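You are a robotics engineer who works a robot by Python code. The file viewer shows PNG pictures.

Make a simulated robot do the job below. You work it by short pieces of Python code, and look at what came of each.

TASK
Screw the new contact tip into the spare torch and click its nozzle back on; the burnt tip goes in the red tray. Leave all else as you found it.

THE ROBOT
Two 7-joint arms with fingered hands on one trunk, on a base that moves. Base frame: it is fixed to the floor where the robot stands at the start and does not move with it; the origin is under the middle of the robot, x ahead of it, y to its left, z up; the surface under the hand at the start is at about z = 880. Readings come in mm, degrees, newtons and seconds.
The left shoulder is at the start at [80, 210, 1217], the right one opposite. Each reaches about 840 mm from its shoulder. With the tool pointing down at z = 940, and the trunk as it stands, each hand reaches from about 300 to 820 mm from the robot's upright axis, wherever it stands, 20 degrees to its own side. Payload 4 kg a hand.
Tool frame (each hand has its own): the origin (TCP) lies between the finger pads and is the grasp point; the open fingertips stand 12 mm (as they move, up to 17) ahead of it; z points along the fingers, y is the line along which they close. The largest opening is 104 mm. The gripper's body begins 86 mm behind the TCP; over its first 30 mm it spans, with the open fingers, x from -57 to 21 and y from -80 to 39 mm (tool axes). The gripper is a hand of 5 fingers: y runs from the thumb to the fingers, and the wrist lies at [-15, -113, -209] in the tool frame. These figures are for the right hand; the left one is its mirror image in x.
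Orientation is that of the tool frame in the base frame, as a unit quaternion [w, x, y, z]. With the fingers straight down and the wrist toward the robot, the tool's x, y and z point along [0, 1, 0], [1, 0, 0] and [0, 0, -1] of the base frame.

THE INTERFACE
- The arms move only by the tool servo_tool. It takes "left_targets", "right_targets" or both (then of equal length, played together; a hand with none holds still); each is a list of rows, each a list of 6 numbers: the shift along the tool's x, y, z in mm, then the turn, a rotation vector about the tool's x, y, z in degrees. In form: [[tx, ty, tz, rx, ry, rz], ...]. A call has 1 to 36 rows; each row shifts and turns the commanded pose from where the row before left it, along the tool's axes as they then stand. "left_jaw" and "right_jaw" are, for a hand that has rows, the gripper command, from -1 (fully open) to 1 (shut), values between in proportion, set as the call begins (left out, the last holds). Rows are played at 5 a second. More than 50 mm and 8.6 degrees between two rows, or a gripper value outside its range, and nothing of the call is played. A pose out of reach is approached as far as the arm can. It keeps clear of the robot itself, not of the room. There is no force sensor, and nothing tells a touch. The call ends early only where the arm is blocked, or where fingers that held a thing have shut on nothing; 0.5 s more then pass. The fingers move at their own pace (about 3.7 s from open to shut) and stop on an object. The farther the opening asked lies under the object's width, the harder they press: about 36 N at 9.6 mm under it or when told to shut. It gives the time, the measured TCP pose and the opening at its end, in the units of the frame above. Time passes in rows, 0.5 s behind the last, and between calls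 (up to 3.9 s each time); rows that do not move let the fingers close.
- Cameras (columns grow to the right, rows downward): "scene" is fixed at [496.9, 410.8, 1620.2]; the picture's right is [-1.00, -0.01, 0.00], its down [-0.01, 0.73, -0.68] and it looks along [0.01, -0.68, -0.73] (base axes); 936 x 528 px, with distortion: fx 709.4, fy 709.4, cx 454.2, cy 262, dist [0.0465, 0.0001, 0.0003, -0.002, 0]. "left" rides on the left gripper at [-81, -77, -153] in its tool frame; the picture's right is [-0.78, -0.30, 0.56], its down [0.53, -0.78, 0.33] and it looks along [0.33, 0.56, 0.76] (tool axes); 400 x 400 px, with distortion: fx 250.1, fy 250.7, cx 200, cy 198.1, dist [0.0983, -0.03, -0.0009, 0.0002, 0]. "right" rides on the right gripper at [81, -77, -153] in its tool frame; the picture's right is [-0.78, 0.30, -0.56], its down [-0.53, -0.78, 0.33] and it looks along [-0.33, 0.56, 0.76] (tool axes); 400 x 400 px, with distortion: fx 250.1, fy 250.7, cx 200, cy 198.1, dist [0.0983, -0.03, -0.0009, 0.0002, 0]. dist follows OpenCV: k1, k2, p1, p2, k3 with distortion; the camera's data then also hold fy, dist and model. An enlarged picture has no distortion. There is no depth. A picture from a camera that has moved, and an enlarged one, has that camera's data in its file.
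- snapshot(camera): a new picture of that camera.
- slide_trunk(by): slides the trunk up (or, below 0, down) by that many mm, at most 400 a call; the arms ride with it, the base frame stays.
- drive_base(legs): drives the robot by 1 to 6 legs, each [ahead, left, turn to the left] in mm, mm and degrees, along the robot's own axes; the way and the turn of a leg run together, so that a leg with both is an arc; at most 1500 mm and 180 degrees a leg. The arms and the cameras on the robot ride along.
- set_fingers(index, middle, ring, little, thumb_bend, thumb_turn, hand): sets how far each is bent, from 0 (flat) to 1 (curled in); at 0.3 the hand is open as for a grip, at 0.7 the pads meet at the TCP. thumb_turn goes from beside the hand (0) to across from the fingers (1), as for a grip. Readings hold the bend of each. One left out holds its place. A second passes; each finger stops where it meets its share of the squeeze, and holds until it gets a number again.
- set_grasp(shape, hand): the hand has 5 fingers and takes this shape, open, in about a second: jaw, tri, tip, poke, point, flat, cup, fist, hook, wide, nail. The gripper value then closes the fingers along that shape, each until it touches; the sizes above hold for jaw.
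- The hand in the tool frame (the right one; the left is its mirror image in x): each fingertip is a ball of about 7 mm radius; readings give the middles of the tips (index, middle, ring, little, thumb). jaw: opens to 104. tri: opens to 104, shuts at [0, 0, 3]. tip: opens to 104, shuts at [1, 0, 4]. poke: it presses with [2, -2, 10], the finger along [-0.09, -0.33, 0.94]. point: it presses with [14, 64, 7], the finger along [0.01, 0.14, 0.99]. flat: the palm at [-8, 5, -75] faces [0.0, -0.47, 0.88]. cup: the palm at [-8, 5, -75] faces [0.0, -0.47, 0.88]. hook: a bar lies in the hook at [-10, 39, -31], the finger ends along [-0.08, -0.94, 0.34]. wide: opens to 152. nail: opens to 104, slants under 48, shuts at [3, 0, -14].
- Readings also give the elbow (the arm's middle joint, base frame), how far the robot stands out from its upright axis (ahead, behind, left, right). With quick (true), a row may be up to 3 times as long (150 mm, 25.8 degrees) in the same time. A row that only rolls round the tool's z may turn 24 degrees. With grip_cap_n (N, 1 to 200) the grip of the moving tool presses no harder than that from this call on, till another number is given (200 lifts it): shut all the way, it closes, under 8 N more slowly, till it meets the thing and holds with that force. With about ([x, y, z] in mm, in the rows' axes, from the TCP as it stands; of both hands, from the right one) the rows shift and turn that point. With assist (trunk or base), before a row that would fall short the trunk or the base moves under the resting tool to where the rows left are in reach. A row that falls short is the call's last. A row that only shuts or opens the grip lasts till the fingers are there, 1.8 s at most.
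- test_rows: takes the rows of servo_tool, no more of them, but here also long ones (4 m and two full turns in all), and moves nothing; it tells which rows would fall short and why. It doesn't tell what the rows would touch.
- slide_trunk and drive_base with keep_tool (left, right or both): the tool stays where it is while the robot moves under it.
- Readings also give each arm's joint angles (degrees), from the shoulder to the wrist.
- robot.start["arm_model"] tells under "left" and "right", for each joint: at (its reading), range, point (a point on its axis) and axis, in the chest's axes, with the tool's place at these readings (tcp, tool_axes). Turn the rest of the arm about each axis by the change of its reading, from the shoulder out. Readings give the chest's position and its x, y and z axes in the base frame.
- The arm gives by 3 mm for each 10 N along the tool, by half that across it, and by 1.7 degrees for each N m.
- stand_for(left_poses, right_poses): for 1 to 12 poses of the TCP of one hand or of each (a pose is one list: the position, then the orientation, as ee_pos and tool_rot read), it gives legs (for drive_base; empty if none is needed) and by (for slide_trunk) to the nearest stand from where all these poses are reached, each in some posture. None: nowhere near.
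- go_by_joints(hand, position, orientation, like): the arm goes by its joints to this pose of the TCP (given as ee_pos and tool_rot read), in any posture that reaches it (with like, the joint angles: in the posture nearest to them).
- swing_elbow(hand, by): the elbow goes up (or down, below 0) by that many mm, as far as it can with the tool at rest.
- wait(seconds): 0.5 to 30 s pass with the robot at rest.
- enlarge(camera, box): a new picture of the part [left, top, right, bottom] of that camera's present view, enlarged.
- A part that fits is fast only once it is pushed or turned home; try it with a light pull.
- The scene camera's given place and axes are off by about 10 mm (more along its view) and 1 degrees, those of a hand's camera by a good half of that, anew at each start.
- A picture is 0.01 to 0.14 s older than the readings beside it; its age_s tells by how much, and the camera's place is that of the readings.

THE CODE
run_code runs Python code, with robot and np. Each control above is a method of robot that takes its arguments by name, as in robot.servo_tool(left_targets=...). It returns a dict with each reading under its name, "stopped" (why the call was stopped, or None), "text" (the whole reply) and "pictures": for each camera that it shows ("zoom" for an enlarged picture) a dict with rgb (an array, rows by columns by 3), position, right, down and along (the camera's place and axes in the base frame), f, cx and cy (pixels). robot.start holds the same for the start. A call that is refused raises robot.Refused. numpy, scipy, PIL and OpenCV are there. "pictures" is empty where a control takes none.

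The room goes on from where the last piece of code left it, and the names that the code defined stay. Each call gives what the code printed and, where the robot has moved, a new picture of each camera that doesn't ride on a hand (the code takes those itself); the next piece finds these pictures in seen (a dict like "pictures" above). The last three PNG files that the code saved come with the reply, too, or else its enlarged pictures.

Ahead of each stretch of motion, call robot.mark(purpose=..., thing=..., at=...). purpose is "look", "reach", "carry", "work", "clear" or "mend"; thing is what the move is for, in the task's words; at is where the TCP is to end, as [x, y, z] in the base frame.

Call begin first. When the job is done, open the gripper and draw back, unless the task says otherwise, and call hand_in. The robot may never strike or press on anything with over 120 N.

Request:
begin()

```text
The code runs in /workdir/runs/start0.
time: 0.0
left_ee_pos: [511.9, 215.0, 1043.3]
left_tool_rot: [-0.001, 0.707, 0.707, -0.001]
left_width: 103.7
left_shape: jaw
left_bend: [0.3, 0.3, 0.3, 0.3, 0.3, 0.97]
left_fingertips: [[-5.9, 58.0, 3.8], [11.3, 59.1, 3.4], [28.3, 59.4, 0.3], [42.6, 56.3, -19.1], [0.2, -58.8, 2.3]]
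left_joint angles: [3.2, 42.5, 0.3, 108.4, 2.1, -113.9, -2.0]
left_elbow: [271.3, 220.9, 983.0]
right_ee_pos: [537.9, -195.0, 1075.7]
right_tool_rot: [-0.001, 0.707, 0.707, -0.001]
right_width: 103.5
right_shape: jaw
right_bend: [0.3, 0.3, 0.3, 0.3, 0.3, 0.97]
right_fingertips: [[5.3, 57.9, 2.6], [-11.0, 58.7, 3.6], [-27.6, 59.6, 0.0], [-43.0, 57.5, -18.9], [-0.1, -59.2, 2.0]]
right_joint angles: [4.9, 50.9, -6.1, 101.6, 4.9, -115.0, 4.1]
right_elbow: [298.9, -229.0, 1013.1]
trunk travel left (down, up): [-592.0, 248.0]
robot x, y, heading: [-0.2, -1.7, 0.0]
stands out: [614.0, 270.0, 278.0, 280.0]
chest position: [3.6, -0.7, 1216.1]
chest axes: [[1.0, 0.0, -0.0029], [0.0, 1.0, 0.0], [0.0029, 0.0, 1.0]]
at 0 s; pictures: scene
```

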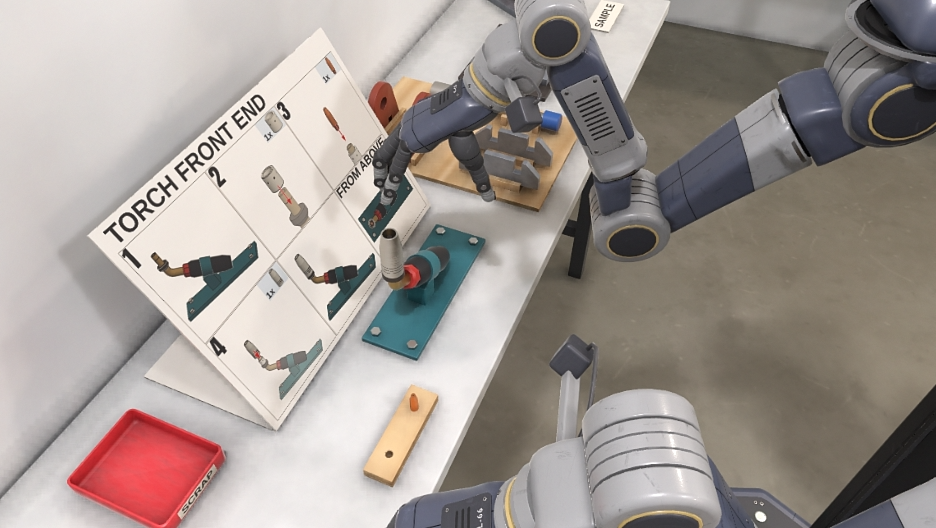

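```python
from PIL import Image
import cv2, json
def save(p,name):
    Image.fromarray(p['rgb']).save(name)
def zoom(cam,box,name):
    r=robot.enlarge(camera=cam,box=box)
    p=r['pictures']['zoom']; save(p,name); return p
z1=zoom('scene',[80,20,440,440],'z1.png')
z2=zoom('scene',[340,210,500,370],'z2.png')
z3=zoom('scene',[340,370,470,500],'z3.png')
print(z1.keys(), z1['rgb'].shape)
print({k:v for k,v in z1.items() if k!='rgb'})
print(robot.start.keys())
print(robot.start['arm_model'])
```

```text
dict_keys(['position', 'right', 'down', 'along', 'f', 'cx', 'cy', 'age_s', 'rgb']) (526, 936, 3)
{'position': array([ 496.9,  410.8, 1620.2]), 'right': array([-1.    , -0.0085,  0.    ]), 'down': array([-0.0062,  0.7318, -0.6815]), 'along': array([ 0.0058, -0.6814, -0.7319]), 'f': 891.8, 'cx': 600.9, 'cy': 302.6, 'age_s': 0.128}
dict_keys(['stopped', 'text', 'time', 'left_ee_pos', 'left_tool_rot', 'left_width', 'left_shape', 'left_bend', 'left_fingertips', 'left_joint angles', 'left_elbow', 'right_ee_pos', 'right_tool_rot', 'right_width', 'right_shape', 'right_bend', 'right_fingertips', 'right_joint angles', 'right_elbow', 'trunk travel left (down, up)', 'robot x, y, heading', 'stands out', 'chest position', 'chest axes', 'pictures', 'arm_model'])
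{'left': {'at': [3.2, 42.51, 0.3, 108.4, 2.07, -113.86, -2.01], 'range': [[-107.0, 107.0], [-66.0, 124.0], [-147.0, 147.0], [2.0, 147.0], [-164.0, 164.0], [-115.0, 115.0], [-172.0, 172.0]], 'point': [[76.3, 210.0, 70.3], [76.5, 210.0, 0.3], [137.4, 213.4, -65.8], [264.9, 220.4, -233.8], [293.7, 222.4, -140.1], [392.2, 229.0, 38.5], [434.5, 229.0, -17.2]], 'axis': [[-0.0029, 0.0, 1.0], [0.0558, -0.9984, 0.0001], [-0.6768, -0.0377, 0.7352], [0.0596, -0.9982, 0.0037], [-0.4825, -0.0321, -0.8753], [0.028, -0.9994, 0.0212], [-0.6055, -0.0001, 0.7959]], 'slides': [False, False, False, False, False, False, False], 'tcp': [506.6, 214.0, -170.2], 'tool_axes': [[0.0, 1.0, 0.0001], [1.0, 0.0, 0.0046], [0.0046, 0.0001, -1.0]]}, 'right': {'at': [4.91, 50.87, -6.09, 101.61, 4.88, -115.01, 4.09], 'range': [[-107.0, 107.0], [-66.0, 124.0], [-147.0, 147.0], [2.0, 147.0], [-164.0, 164.0], [-115.0, 115.0], [-172.0, 172.0]], 'point': [[76.3, -210.0, 70.3], [76.5, -210.0, 0.3], [146.2, -216.0, -56.3], [296.3, -231.0, -203.8], [323.0, -223.7, -109.7], [417.5, -210.6, 70.6], [459.9, -210.5, 14.9]], 'axis': [[0.0029, 0.0, -1.0], [-0.0855, -0.9963, -0.0003], [0.7747, -0.0664, -0.6288], [-0.0186, -0.9964, 0.0822], [0.4633, 0.0643, 0.8839], [0.0569, -0.9975, 0.0427], [0.6056, 0.0005, -0.7958]], 'slides': [False, False, False, False, False, False, False], 'tcp': [532.0, -195.5, -138.1], 'tool_axes': [[-0.0001, 1.0, 0.0005], [1.0, 0.0001, 0.0047], [0.0047, 0.0005, -1.0]]}}
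at 0 s; pictures: z1.png, z2.png, z3.png
```

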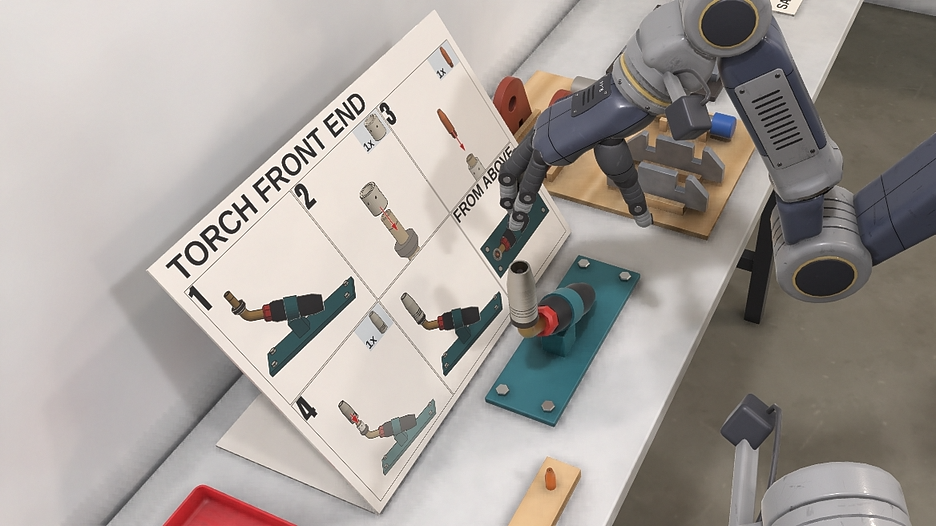

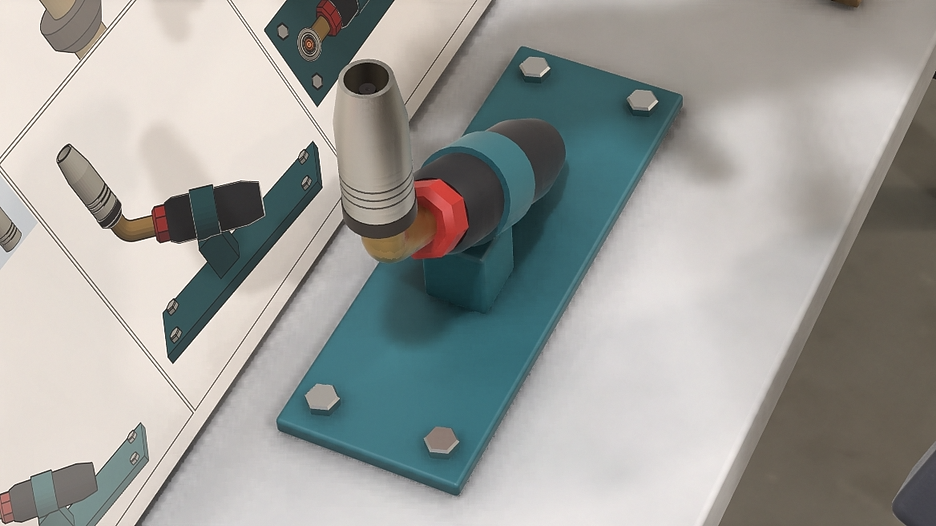

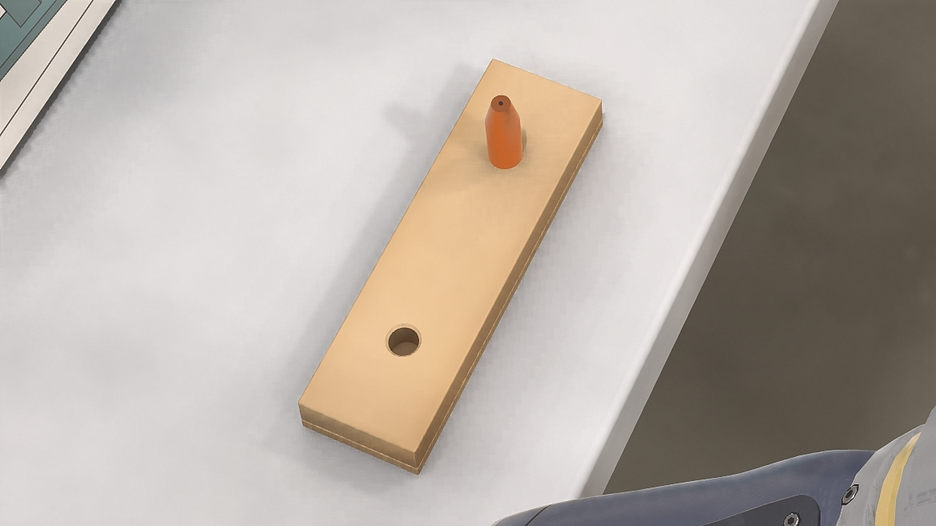

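```python
z4=zoom('scene',[200,40,400,250],'z4.png')
for c in ['left','right']:
    p=robot.snapshot(camera=c)['pictures'][c]
    Image.fromarray(p['rgb']).resize((1000,1000),Image.LANCZOS).save(c+'.png')
    print({k:v for k,v in p.items() if k!='rgb'})
    globals()['p0_'+c]=p
print({k:v for k,v in robot.start['pictures']['scene'].items() if k!='rgb'})
```

```text
{'position': array([ 438.4,  132.4, 1195.6]), 'right': array([-0.2974, -0.7762, -0.5559]), 'down': array([-0.7775,  0.5348, -0.3309]), 'along': array([ 0.5541,  0.3338, -0.7626]), 'f': 250.1, 'cx': 200.0, 'cy': 198.1, 'fy': 250.7, 'dist': array([ 0.0983, -0.03  , -0.0009,  0.0002,  0.    ]), 'model': 'radial', 'age_s': 0.043}
{'position': array([ 460.9, -113.1, 1229.1]), 'right': array([ 0.2966, -0.7763,  0.5561]), 'down': array([-0.7771, -0.5347, -0.332 ]), 'along': array([ 0.5551, -0.3337, -0.7619]), 'f': 250.1, 'cx': 200.0, 'cy': 198.1, 'fy': 250.7, 'dist': array([ 0.0983, -0.03  , -0.0009,  0.0002,  0.    ]), 'model': 'radial', 'age_s': 0.038}
{'position': array([ 496.9,  410.8, 1620.2]), 'right': array([-1.    , -0.0085,  0.    ]), 'down': array([-0.0062,  0.7318, -0.6815]), 'along': array([ 0.0058, -0.6814, -0.7319]), 'f': 709.4, 'cx': 454.2, 'cy': 262.0, 'fy': 709.4, 'dist': array([ 0.0465,  0.0001,  0.0003, -0.002 ,  0.    ]), 'model': 'radial', 'age_s': 0.128}
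at 0 s; pictures: z4.png, left.png, right.png
```

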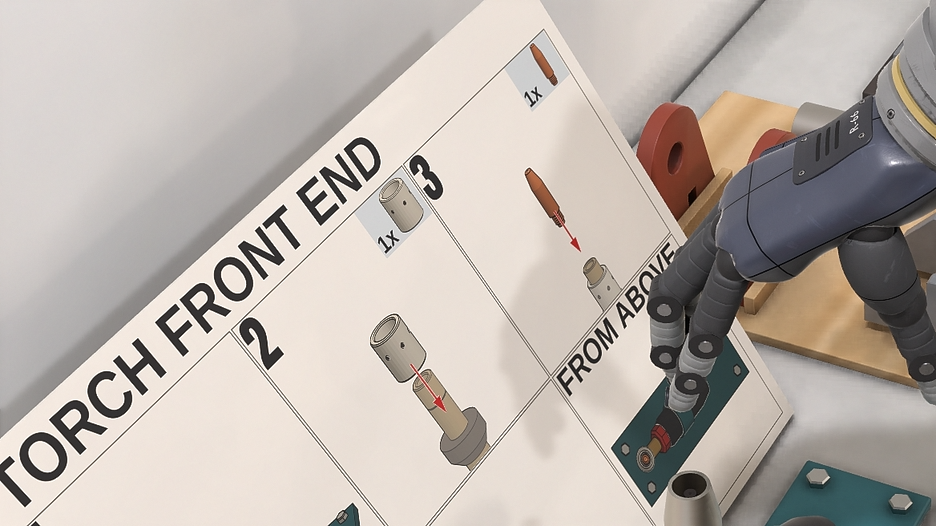

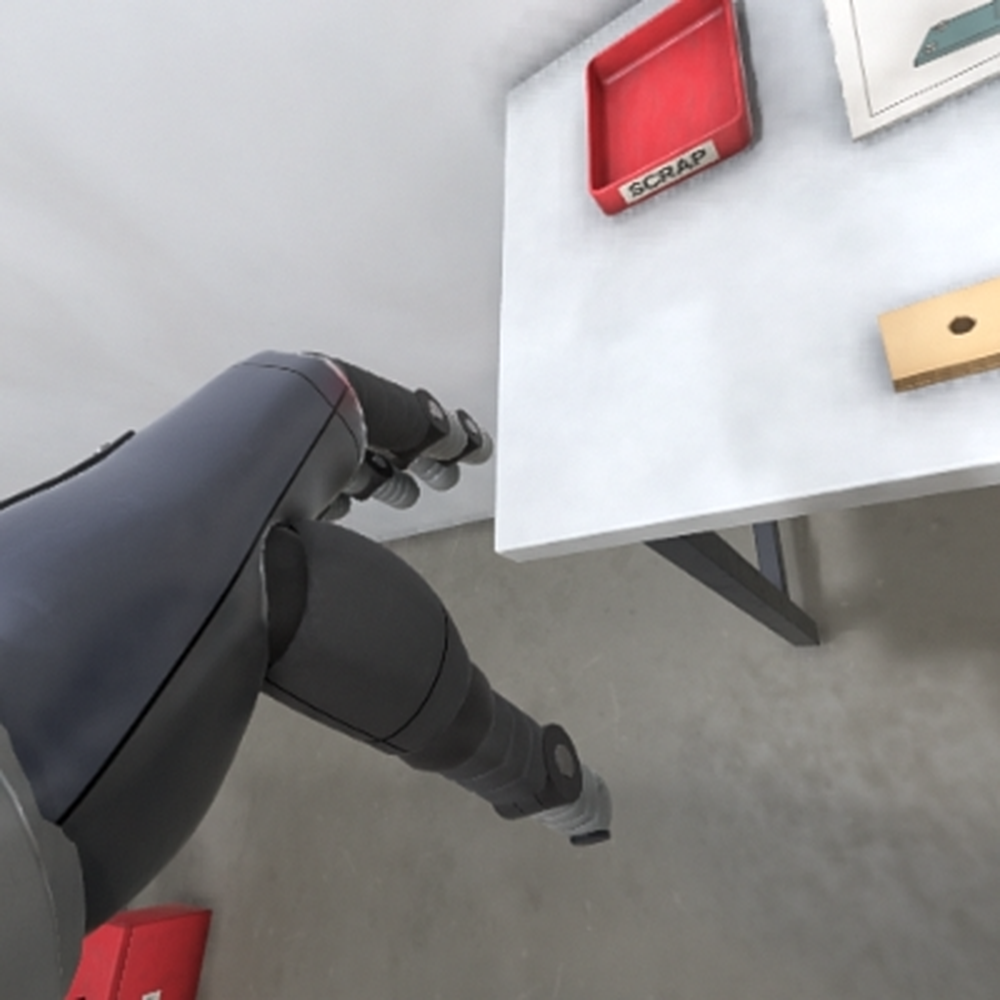

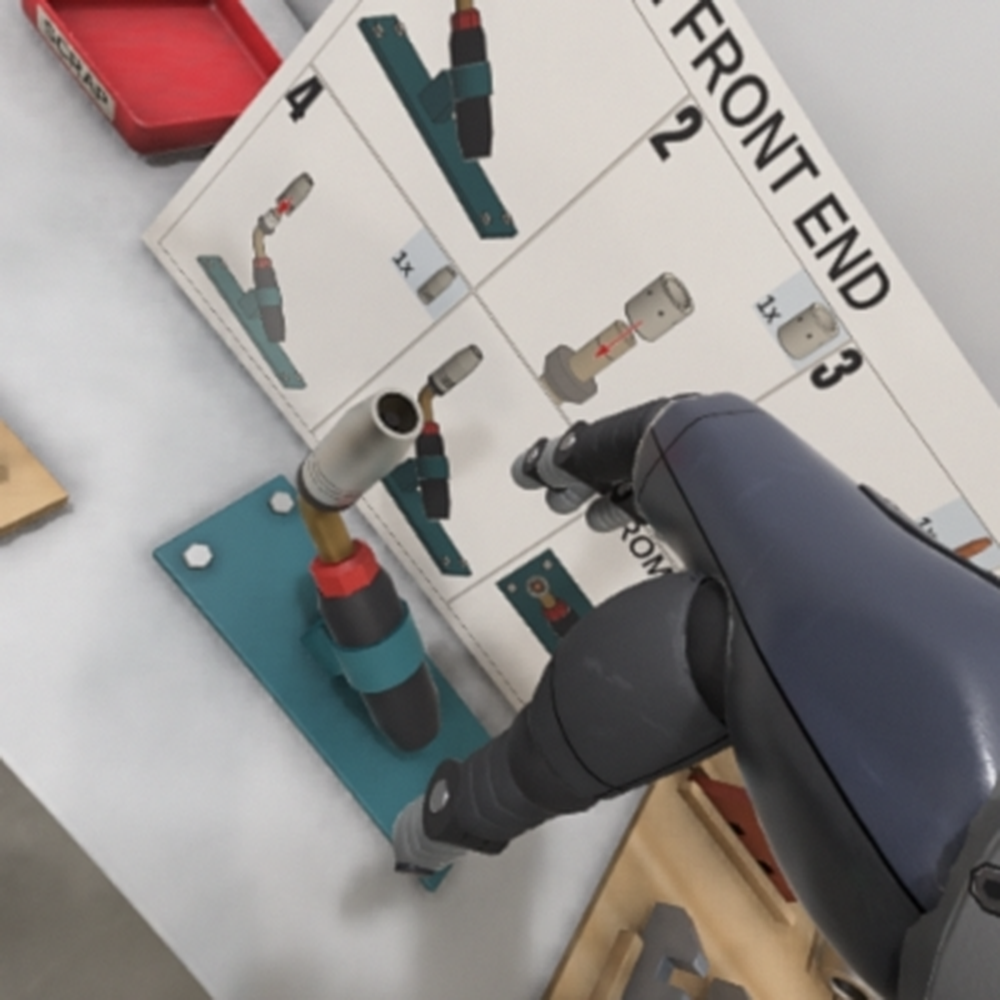

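```python
z5=zoom('scene',[240,100,370,240],'z5.png')
z6=zoom('scene',[200,230,400,400],'z6.png')
z7=zoom('right',[110,145,180,235],'z7.png')
print(z7['rgb'].shape,{k:v for k,v in z7.items() if k!='rgb'})
```

```text
(400, 400, 3) {'position': array([ 460.9, -113.1, 1229.1]), 'right': array([ 0.2966, -0.7763,  0.5561]), 'down': array([-0.7771, -0.5347, -0.332 ]), 'along': array([ 0.5551, -0.3337, -0.7619]), 'f': 1119.4, 'cx': 443.5, 'cy': 235.7, 'age_s': 0.038}
at 0 s; pictures: z5.png, z6.png, z7.png
```

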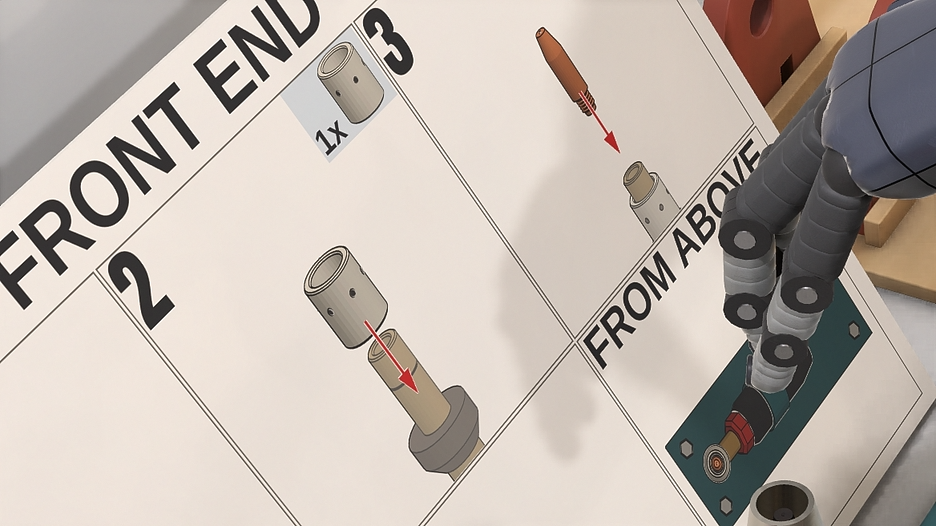

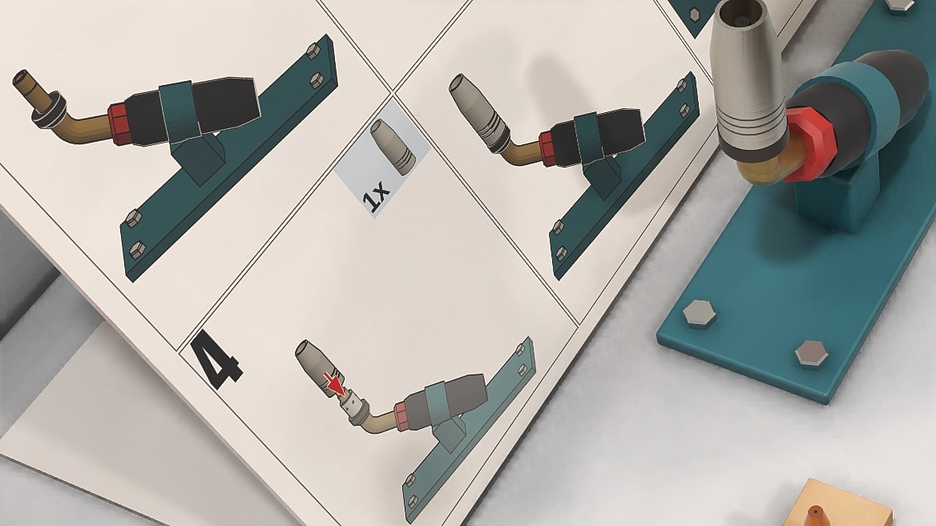

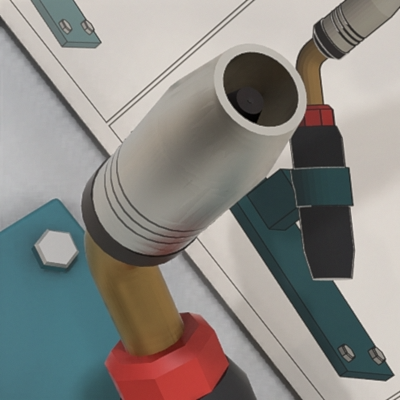

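```python
from scipy.spatial.transform import Rotation as Rot
from scipy.optimize import least_squares
np.set_printoptions(precision=2,suppress=True,linewidth=160)
def camR(p):
    R=np.array([p['right'],p['down'],p['along']]).T
    u,s,vt=np.linalg.svd(R); return u@vt
def norm_xy(p,uv):
    if 'dist' in p:
        K=np.array([[p['f'],0,p['cx']],[0,p.get('fy',p['f']),p['cy']],[0,0,1.]])
        return cv2.undistortPoints(np.array([[uv]],float),K,np.array(p['dist'],float))[0,0]
    return np.array([(uv[0]-p['cx'])/p['f'],(uv[1]-p['cy'])/p['f']])
def ray(p,uv):
    x=norm_xy(p,uv); d=camR(p)@np.array([x[0],x[1],1]); return np.array(p['position'],float),d/np.linalg.norm(d)
def onz(p,uv,z):
    o,d=ray(p,uv); return o+d*(z-o[2])/d[2]
def tri(rays):
    A=np.zeros((3,3));b=np.zeros(3)
    for o,d in rays:
        M=np.eye(3)-np.outer(d,d);A+=M;b+=M@o
    X=np.linalg.solve(A,b)
    return X,[round(float(np.linalg.norm(np.cross(X-o,d))),2) for o,d in rays]
def proj(p,X):
    c=camR(p).T@(np.array(X,float)-p['position'])
    if 'dist' in p:
        K=np.array([[p['f'],0,p['cx']],[0,p.get('fy',p['f']),p['cy']],[0,0,1.]])
        return cv2.projectPoints(c[None],np.zeros(3),np.zeros(3),K,np.array(p['dist'],float))[0][0,0]
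    return np.array([p['cx']+p['f']*c[0]/c[2],p['cy']+p['f']*c[1]/c[2]])
S0=robot.start['pictures']['scene']
print('nozzle top',tri([ray(z2,(366,77)),ray(z7,(260,89))]))
print('bolt far',tri([ray(z2,(322,396)),ray(z7,(56,247))]))
print('bolt near',tri([ray(z2,(441,439)),ray(p0_right,(198/2.5,555/2.5))]))
print('plate corner',tri([ray(z2,(459,485)),ray(p0_right,(153/2.5,551/2.5))]))
print('hole',tri([ray(z3,(403.5,341)),ray(p0_left,(962/2.5,324/2.5))]))
print('block corner',tri([ray(z3,(299,402)),ray(p0_left,(878/2.5,317/2.5))]))
print('block corner',tri([ray(z3,(417,452)),ray(p0_left,(895/2.5,380/2.5))]))
print('block corner',tri([ray(z3,(493,59)),ray(p0_right,(68/2.5,497/2.5))]))
print('board corner',tri([ray(S0,(276,430)),ray(p0_left,(855/2.5,138/2.5)),ray(p0_right,(142/2.5,237/2.5))]))
for n,uv in dict(tr1=(132,409),tr2=(222,445),tr3=(68,483),tr4=(168,528)).items(): print(n,onz(S0,uv,900))
for n,uv in dict(e1=(440,487),e2=(668,3),b1=(276,430),b2=(432,206)).items(): print(n,onz(S0,uv,880))
```

```text
nozzle top (array([ 573.27, -137.81, 1077.46]), [1.44, 1.44])
bolt far (array([ 603.88, -134.57,  911.04]), [4.58, 4.58])
bolt near (array([ 558.96, -116.3 ,  908.66]), [5.71, 5.71])
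plate corner (array([552.34, -99.49, 902.8 ]), [6.36, 6.36])
hole (array([568.73,  49.19, 938.61]), [1.86, 1.86])
block corner (array([594.88,  63.26, 931.5 ]), [1.37, 1.37])
block corner (array([564.52,  76.06, 933.54]), [3.04, 3.04])
block corner (array([557.12, -59.65, 903.93]), [5.63, 5.63])
board corner (array([708.27,   0.1 , 896.85]), [5.63, 7.22, 4.73])
tr1 [870.82 -25.7  900.  ]
tr2 [757.75  19.94 900.  ]
tr3 [908.31  63.36 900.  ]
tr4 [789.98 112.08 900.  ]
e1 [515.31  58.8  880.  ]
e2 [   52.78 -1036.76   880.  ]
b1 [707.34  -9.98 880.  ]
b2 [ 537.89 -395.8   880.  ]
at 0 s; pictures: none, as the robot has not moved
```

```python
def qR(q): return Rot.from_quat([q[1],q[2],q[3],q[0]]).as_matrix()
def Rq(R):
    q=Rot.from_matrix(R).as_quat(); return [float(q[3]),float(q[0]),float(q[1]),float(q[2])]
def pose(r,h): return np.array(r[h+'_ee_pos'],float),qR(r[h+'_tool_rot'])
def tips(r,h):
    t,R=pose(r,h); return np.array(r[h+'_fingertips'])@R.T+t
def draw(p,pts,name,rad=7,s=1,extra=None):
    im=np.ascontiguousarray(cv2.resize(p['rgb'],None,fx=s,fy=s,interpolation=cv2.INTER_CUBIC))
    for X in pts:
        uv=(proj(p,X)+0.5)*s-0.5; d=(np.array(X)-p['position'])@p['along']
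        c=tuple(int(round(v*16)) for v in uv)
        cv2.circle(im,c,int(16*s*rad*p['f']/d),(0,255,0),1,cv2.LINE_AA,4); cv2.circle(im,c,16,(255,0,0),-1,cv2.LINE_AA,4)
    Image.fromarray(im).save(name)
st=robot.start
za=zoom('scene',[360,130,516,218],'za.png'); draw(za,tips(st,'right'),'za.png')
zb=zoom('right',[195,155,265,225],'zb.png'); draw(zb,tips(st,'right'),'zb.png',s=2)
zc=zoom('right',[145,290,215,360],'zc.png'); draw(zc,tips(st,'right'),'zc.png',s=2)
r=robot.snapshot(camera='scene'); print(r.keys())
```

```text
dict_keys(['stopped', 'text', 'taken', 'pictures'])
at 0 s; pictures: za.png, zb.png, zc.png
```

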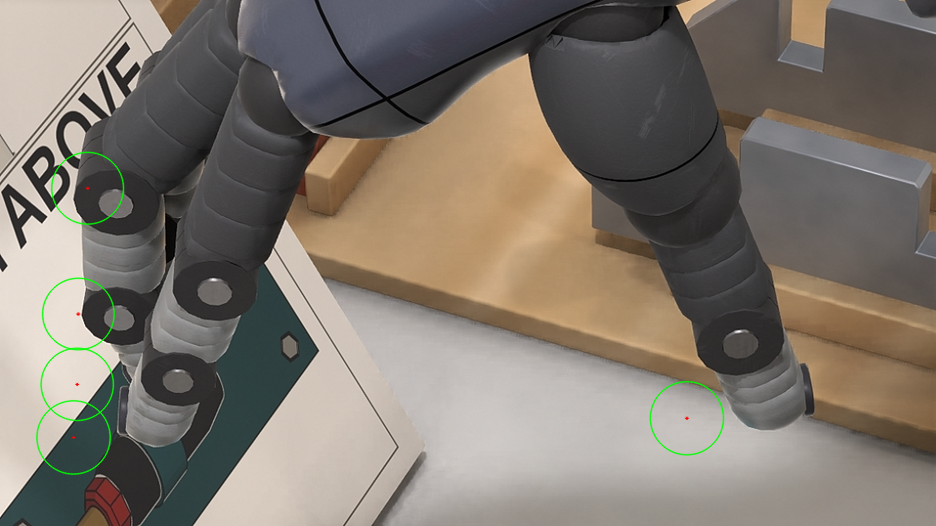

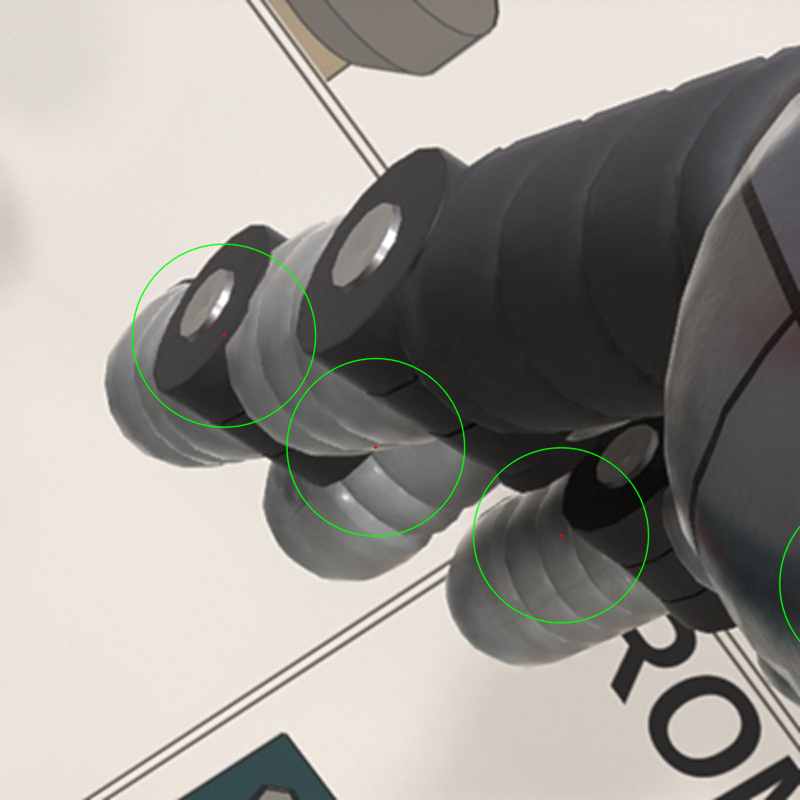

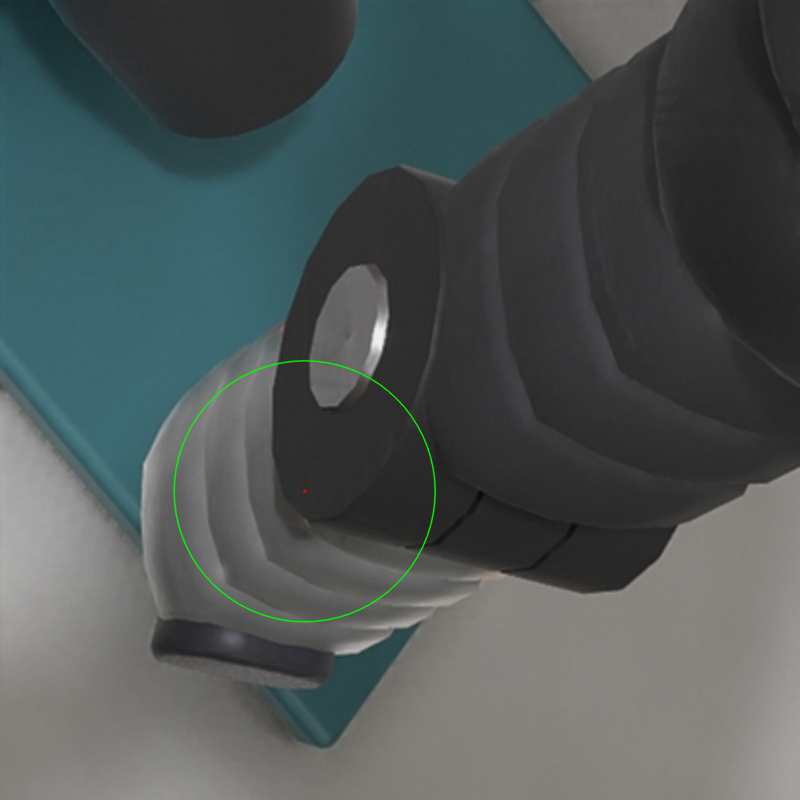

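```python
zd=zoom('left',[140,155,210,225],'zd.png'); draw(zd,tips(st,'left'),'zd.png',s=2)
ze=zoom('left',[190,285,260,355],'ze.png'); draw(ze,tips(st,'left'),'ze.png',s=2)
def zat(cam,uv,half):
    W,H=(936,528) if cam=='scene' else (400,400)
    hx=half*(W/H); 
    u=min(max(uv[0],hx),W-hx); v=min(max(uv[1],half),H-half)
    return robot.enlarge(camera=cam,box=[int(round(u-hx)),int(round(v-half)),int(round(u+hx)),int(round(v+half))])['pictures']['zoom']
def tile(ps,name,cols=3,s=1):
    ims=[cv2.resize(p['rgb'],None,fx=s,fy=s,interpolation=cv2.INTER_CUBIC) for p in ps]
    while len(ims)%cols: ims.append(np.zeros_like(ims[0]))
    Image.fromarray(np.vstack([np.hstack(ims[i:i+cols]) for i in range(0,len(ims),cols)])).save(name)
T1=[zat('right',(95,212),34),zat('right',(65,97),34),zat('right',(188,116),34),zat('left',(366,135),34),zat('left',(345,48),34),zat('right',(335,136),34)]
tile(T1,'t1.png')
```

```text
at 0 s; pictures: zd.png, ze.png, t1.png
```

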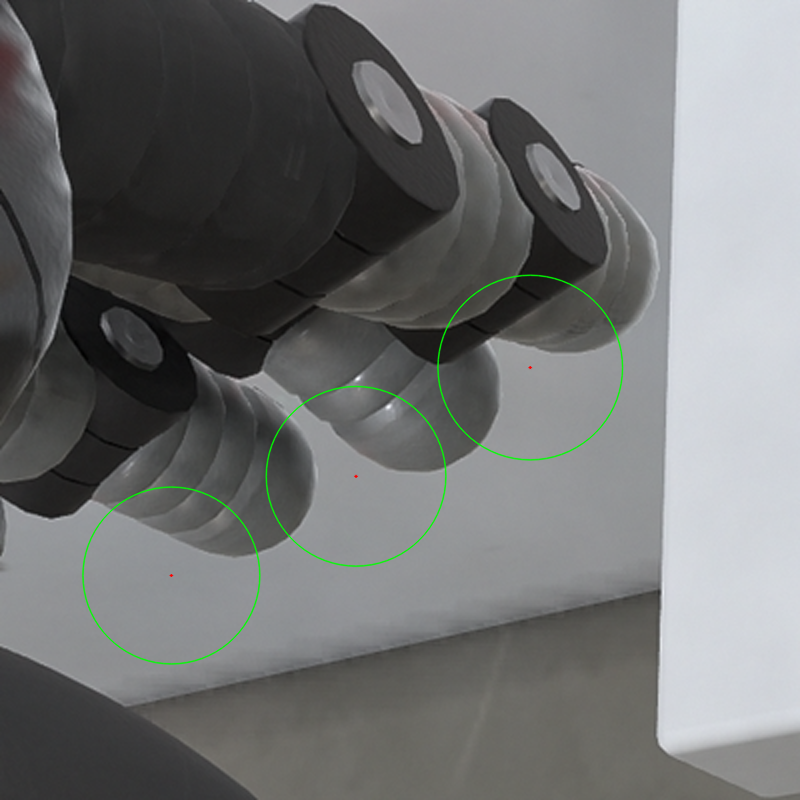

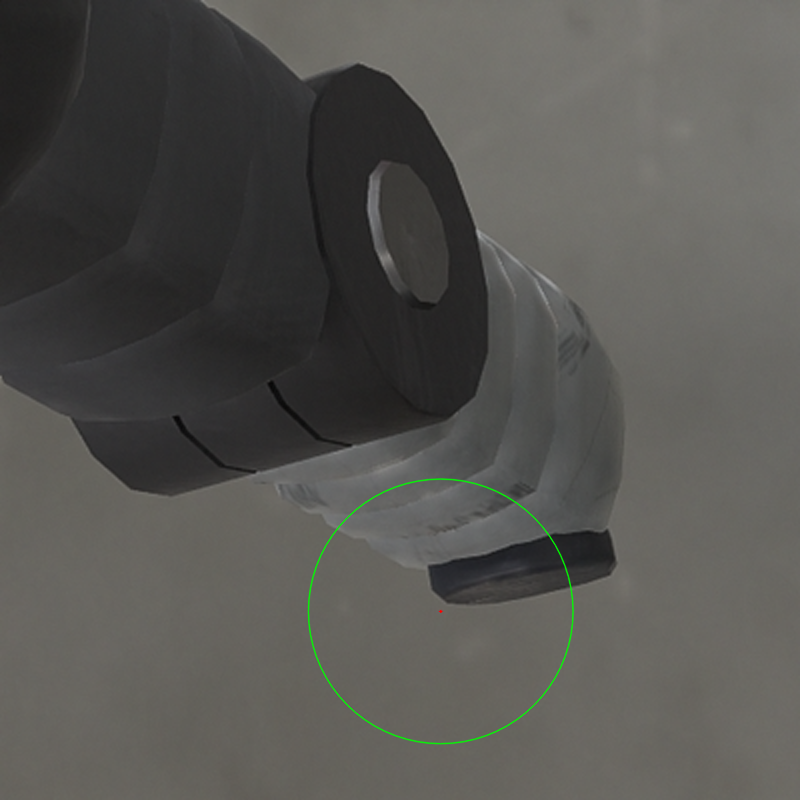

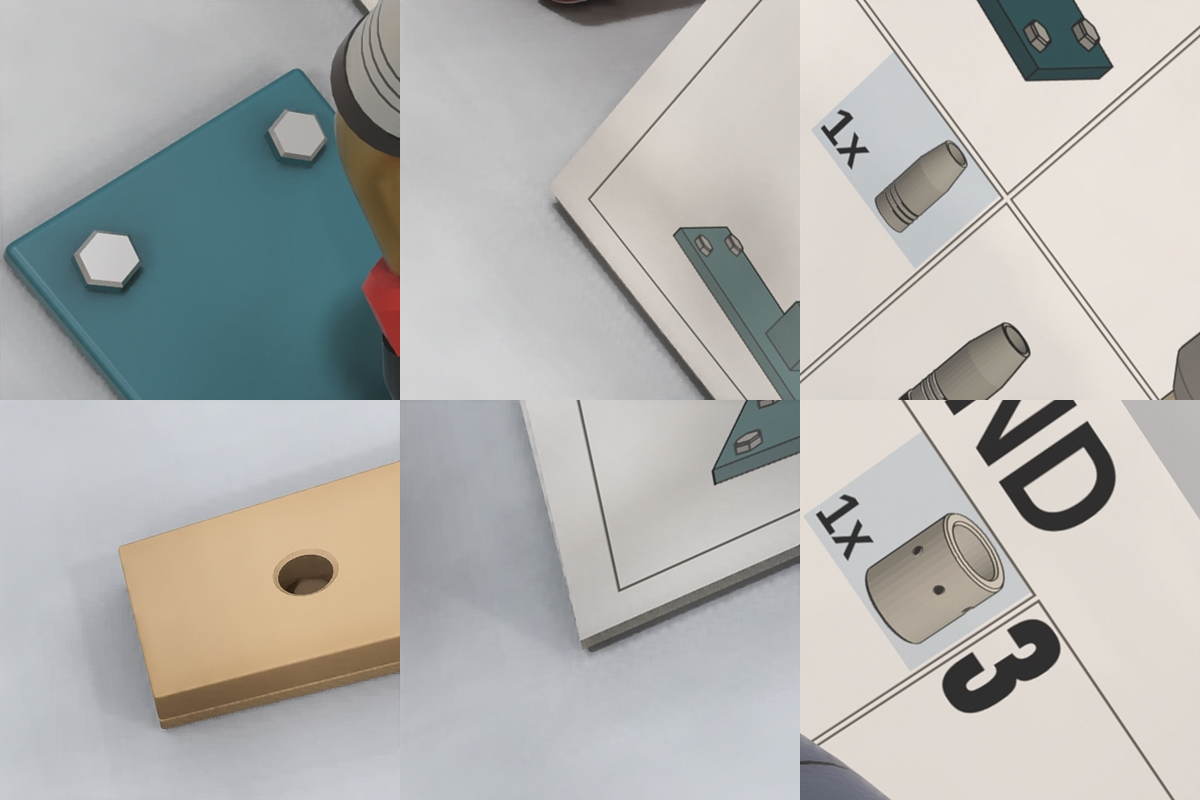

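```python
T2=[zat('scene',(276,410),44),zat('scene',(305,225),50),zat('scene',(395,335),44)]
for i,p in enumerate(T2): save(p,f's{i}.png')
```

```text
at 0 s; pictures: s0.png, s1.png, s2.png
```

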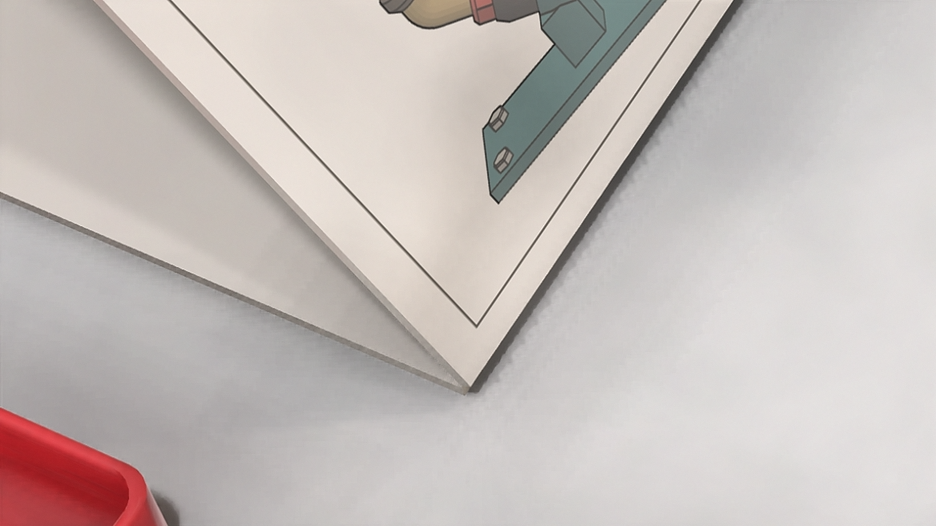

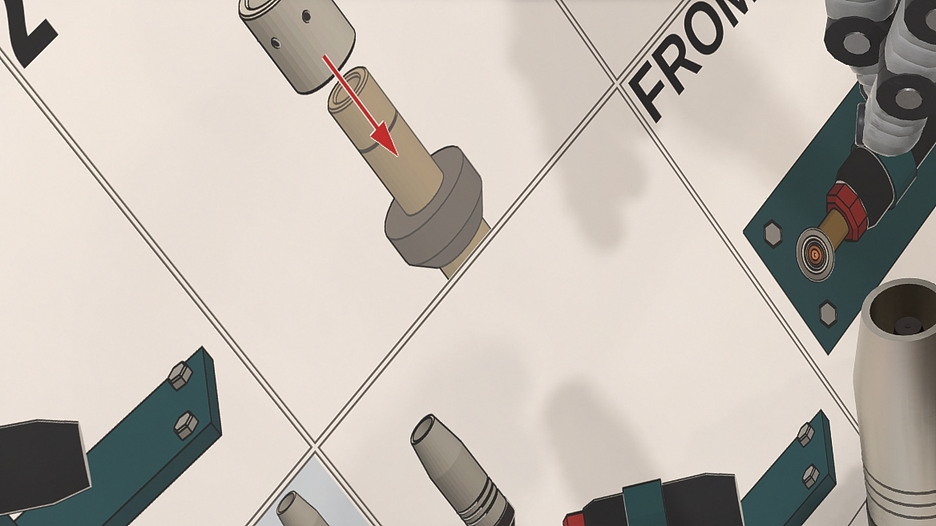

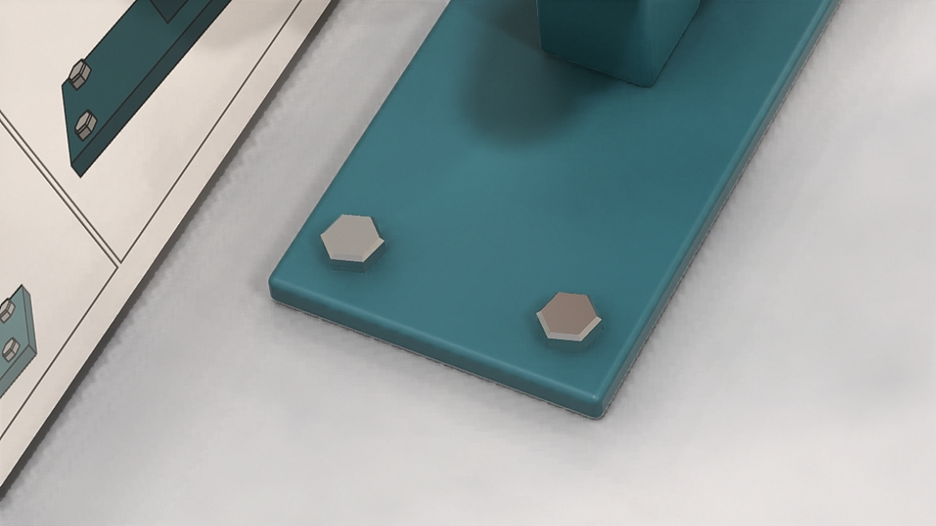

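```python
OBS=[] # (cam,pic,uv,name or fixed point,sigma_mm)
def meta(p): return {k:v for k,v in p.items() if k!='rgb'}
def ob(cam,p,uv,pt,s=0.4): OBS.append((cam,meta(p),uv,pt,s))
ob('scene',T2[2],(350,235),'boltF');ob('right',T1[0],(299,134),'boltF')
ob('scene',T2[2],(567,313),'boltN');ob('right',T1[0],(110,257),'boltN')
ob('scene',T2[0],(477,326),'fc');ob('right',T1[1],(189,199),'fc');ob('left',T1[4],(219,190),'fc')
ob('scene',T2[1],(315,447),'cross');ob('right',T1[2],(206.5,198),'cross')
ob('scene',T2[0],(499,203),'pc');ob('right',T1[1],(273.5,235),'pc');ob('left',T1[4],(316,84),'pc')
ob('scene',z5,(357,22),'j23');ob('right',T1[5],(237,198),'j23')
ob('scene',z5,(356.5,79.5),'dh');ob('right',T1[5],(139,190),'dh')
ob('scene',z3,(403.5,340),'hole');ob('left',T1[3],(306,173),'hole')
ob('scene',z3,(299,402),'bc1');ob('left',T1[3],(120,148),'bc1')
ob('scene',z3,(417,453),'bc2');ob('left',T1[3],(156,297),'bc2')
ob('scene',z2,(366,77),'noz');ob('right',z7,(260,89),'noz')
ob('scene',T2[1],(907,325),'burnt');ob('right',z7,(250,102),'burnt')
ob('scene',z3,(493,59),'bc3');ob('right',p0_right,(68/2.5-.3,497/2.5-.3),'bc3',1.5)
tr=tips(st,'right');tl=tips(st,'left')
ob('scene',za,(765,392),tr[4],1);ob('scene',za,(160,410),tr[0],1)
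for i,uv in enumerate([(196,378),(350,493),(532,580)]): ob('right',zb,np.array(uv)/2,tr[i],.6)
ob('right',zc,(283/2,515/2),tr[4],.7)
for i,uv in enumerate([(567,263),(412,384),(231,470)]): ob('left',zd,np.array(uv)/2,tl[i],.6)
ob('left',ze,(483/2,430/2),tl[4],.7)
CAMS=['scene','left','right']; CAL={c:np.zeros(6) for c in CAMS}; PTS={}
def cor(cam,p,c=None):
    c=CAL[cam] if c is None else c
    R=camR(p); R2=R@Rot.from_rotvec(np.radians(c[3:])).as_matrix()
    q=dict(p); q['position']=np.array(p['position'])+R@c[:3]; q['right'],q['down'],q['along']=R2.T; return q
SAMEZ=[('boltF','boltN'),('hole','bc1'),('hole','bc2'),('hole','bc3')]
SAMEXY=[('noz','burnt')]
def bundle(verbose=True):
    names=sorted({o[3] for o in OBS if isinstance(o[3],str)})
    pre=[(CAMS.index(c),np.array(p['position'],float),camR(p),np.append(norm_xy(p,uv),1),pt,s) for c,p,uv,pt,s in OBS]
    X0=[tri([ray(cor(c,p),uv) for c,p,uv,pt,s in OBS if isinstance(pt,str) and pt==n])[0] for n in names]
    def f(x):
        P=dict(zip(names,x[18:].reshape(-1,3))); out=[]
        dR=[Rot.from_rotvec(np.radians(x[6*i+3:6*i+6])).as_matrix() for i in range(3)]
        for i,o,R,v,pt,s in pre:
            X=P[pt] if isinstance(pt,str) else pt
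            c=dR[i].T@(R.T@(X-o)-x[6*i:6*i+3])
            out+=list((c[:2]-v[:2]*c[2])/s)
        for i,(a,b) in enumerate([(10,1),(5,.6),(5,.6)]):
            out+=list(x[6*i:6*i+3]/a)+list(x[6*i+3:6*i+6]/b)
        for a,b in SAMEZ: out.append((P[a][2]-P[b][2])/.3)
        for a,b in SAMEXY: out+=list((P[a][:2]-P[b][:2])/.3)
        return np.array(out)
    s=least_squares(f,np.concatenate([CAL[c] for c in CAMS]+X0))
    cov=np.linalg.inv(s.jac.T@s.jac); sd=np.sqrt(np.diag(cov))
    for i,c in enumerate(CAMS): CAL[c]=s.x[6*i:6*i+6]; print(c,CAL[c],sd[6*i:6*i+6])
    for i,n in enumerate(names):
        PTS[n]=s.x[18+3*i:21+3*i]
        if verbose: print(n,PTS[n],sd[18+3*i:21+3*i])
    res=s.fun[:2*len(OBS)].reshape(-1,2); print('rms',np.sqrt((res**2).mean()))
    for o,r_ in zip(OBS,res):
        if np.abs(r_).max()>2: print('  big',o[0],o[3],o[2],r_)
bundle()
```

```text
scene [-0.64 -1.35 -5.99 -0.54 -1.05 -0.06] [5.79 6.25 3.44 0.43 0.41 0.23]
left [-3.47  7.42 -4.96 -0.07  0.02 -0.17] [1.45 1.36 1.24 0.33 0.37 0.25]
right [ 2.62 -3.7  -4.86 -0.03 -0.24 -0.04] [1.41 1.53 0.99 0.37 0.36 0.25]
bc1 [614.78  55.03 892.06] [1.61 1.19 2.93]
bc2 [581.75  68.86 892.09] [1.44 1.17 2.93]
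bc3 [568.88 -54.99 892.07] [1.27 1.43 2.92]
boltF [ 620.39 -136.08  891.64] [1.52 1.52 2.89]
boltN [ 572.35 -116.07  891.64] [1.28 1.38 2.88]
burnt [ 589.1  -139.74 1060.05] [0.8  0.63 1.26]
cross [ 729.25 -153.38 1005.46] [1.61 1.25 1.9 ]
dh [ 735.44 -287.77 1107.45] [1.58 1.64 1.48]
fc [721.04  -4.99 891.14] [2.11 1.27 3.28]
hole [587.95  36.03 892.07] [1.43 1.29 2.92]
j23 [ 735.3  -300.93 1120.12] [1.6  1.7  1.47]
noz [ 589.04 -139.66 1065.42] [0.8  0.63 1.25]
pc [718.61 -26.29 901.91] [2.01 1.29 3.12]
rms 0.4020498403081978
at 0 s; pictures: none, as the robot has not moved
```

```python
def circles(p,cs,name=None,s=1,col=(0,255,0),im=None):
    if im is None: im=np.ascontiguousarray(cv2.resize(p['rgb'],None,fx=s,fy=s,interpolation=cv2.INTER_CUBIC))
    for X,r_ in cs:
        pts=[(proj(p,np.array(X)+r_*np.array([np.cos(a),np.sin(a),0]))+.5)*s-.5 for a in np.linspace(0,2*np.pi,48)]
        cv2.polylines(im,[np.round(np.array(pts)*16).astype(np.int32)],True,col,1,cv2.LINE_AA,4)
    if name: Image.fromarray(im).save(name)
    return im
def full(cam): return cor(cam,robot.snapshot(camera=cam)['pictures'][cam])
def look(cam,X,half=None):
    half=half or (44 if cam=='scene' else 34)
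    f=cor('scene',S0) if cam=='scene' else full(cam)
    raw=zat(cam,proj(f,X),half); q=cor(cam,raw); q['raw']=meta(raw); return q
N=PTS['noz']
a=look('scene',N-[0,0,35]); b=cor('right',z7)
cs=[(N,8.2),(N-[0,0,25],12),(N-[0,0,66],12)]
circles(a,cs,'a.png'); circles(b,cs,'b.png',2)
c=look('scene',onz(cor('scene',z3),(505,155),892)); save(c,'c.png')
S=cor('scene',S0)
for n,uv in dict(tr1=(132,409),tr2=(222,445),tr3=(68,483),tr4=(168,528)).items(): print(n,onz(S,uv,905))
L=cor('left',p0_left)
print(tri([ray(S,(68,483)),ray(L,(588/2.5,65/2.5))]))
for n,uv in dict(e1=(440,487),e2=(668,3),b1=(276,430),b2=(432,206)).items(): print(n,onz(S,uv,880))
print('table corner',onz(L,(497/2.5,551/2.5),880),onz(L,(508/2.5,92/2.5),880))
nb=np.cross(PTS['cross']-PTS['fc'],PTS['j23']-PTS['fc']);
d=onz(S,(432,206),882)-onz(S,(276,429),882); nb=np.cross(d,PTS['j23']-PTS['fc']); nb/=np.linalg.norm(nb); print('board n',nb)
def onboard(uv):
    o,d=ray(S,uv); return o+d*((PTS['fc']-o)@nb)/(d@nb)
print(onboard((88,235)),onboard((322,28)), 'dist nozzle top',(N-PTS['fc'])@nb)
```

```text
tr1 [886.75 -11.21 905.  ]
tr2 [772.55  33.52 905.  ]
tr3 [923.88  77.84 905.  ]
tr4 [804.1  125.56 905.  ]
(array([925.26,  77.6 , 901.57]), [1.27, 1.27])
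e1 [529.99  68.3  880.  ]
e2 [   89.68 -1005.47   880.  ]
b1 [724.04   0.87 880.  ]
b2 [ 558.38 -383.    880.  ]
table corner [626.75 292.9  880.  ] [1015.35  133.98  880.  ]
board n [-0.8   0.35  0.5 ]
[ 858.66  -54.53 1146.63] [ 693.92 -434.36 1146.61] dist nozzle top 145.07478210913723
at 0 s; pictures: a.png, b.png, c.png
```

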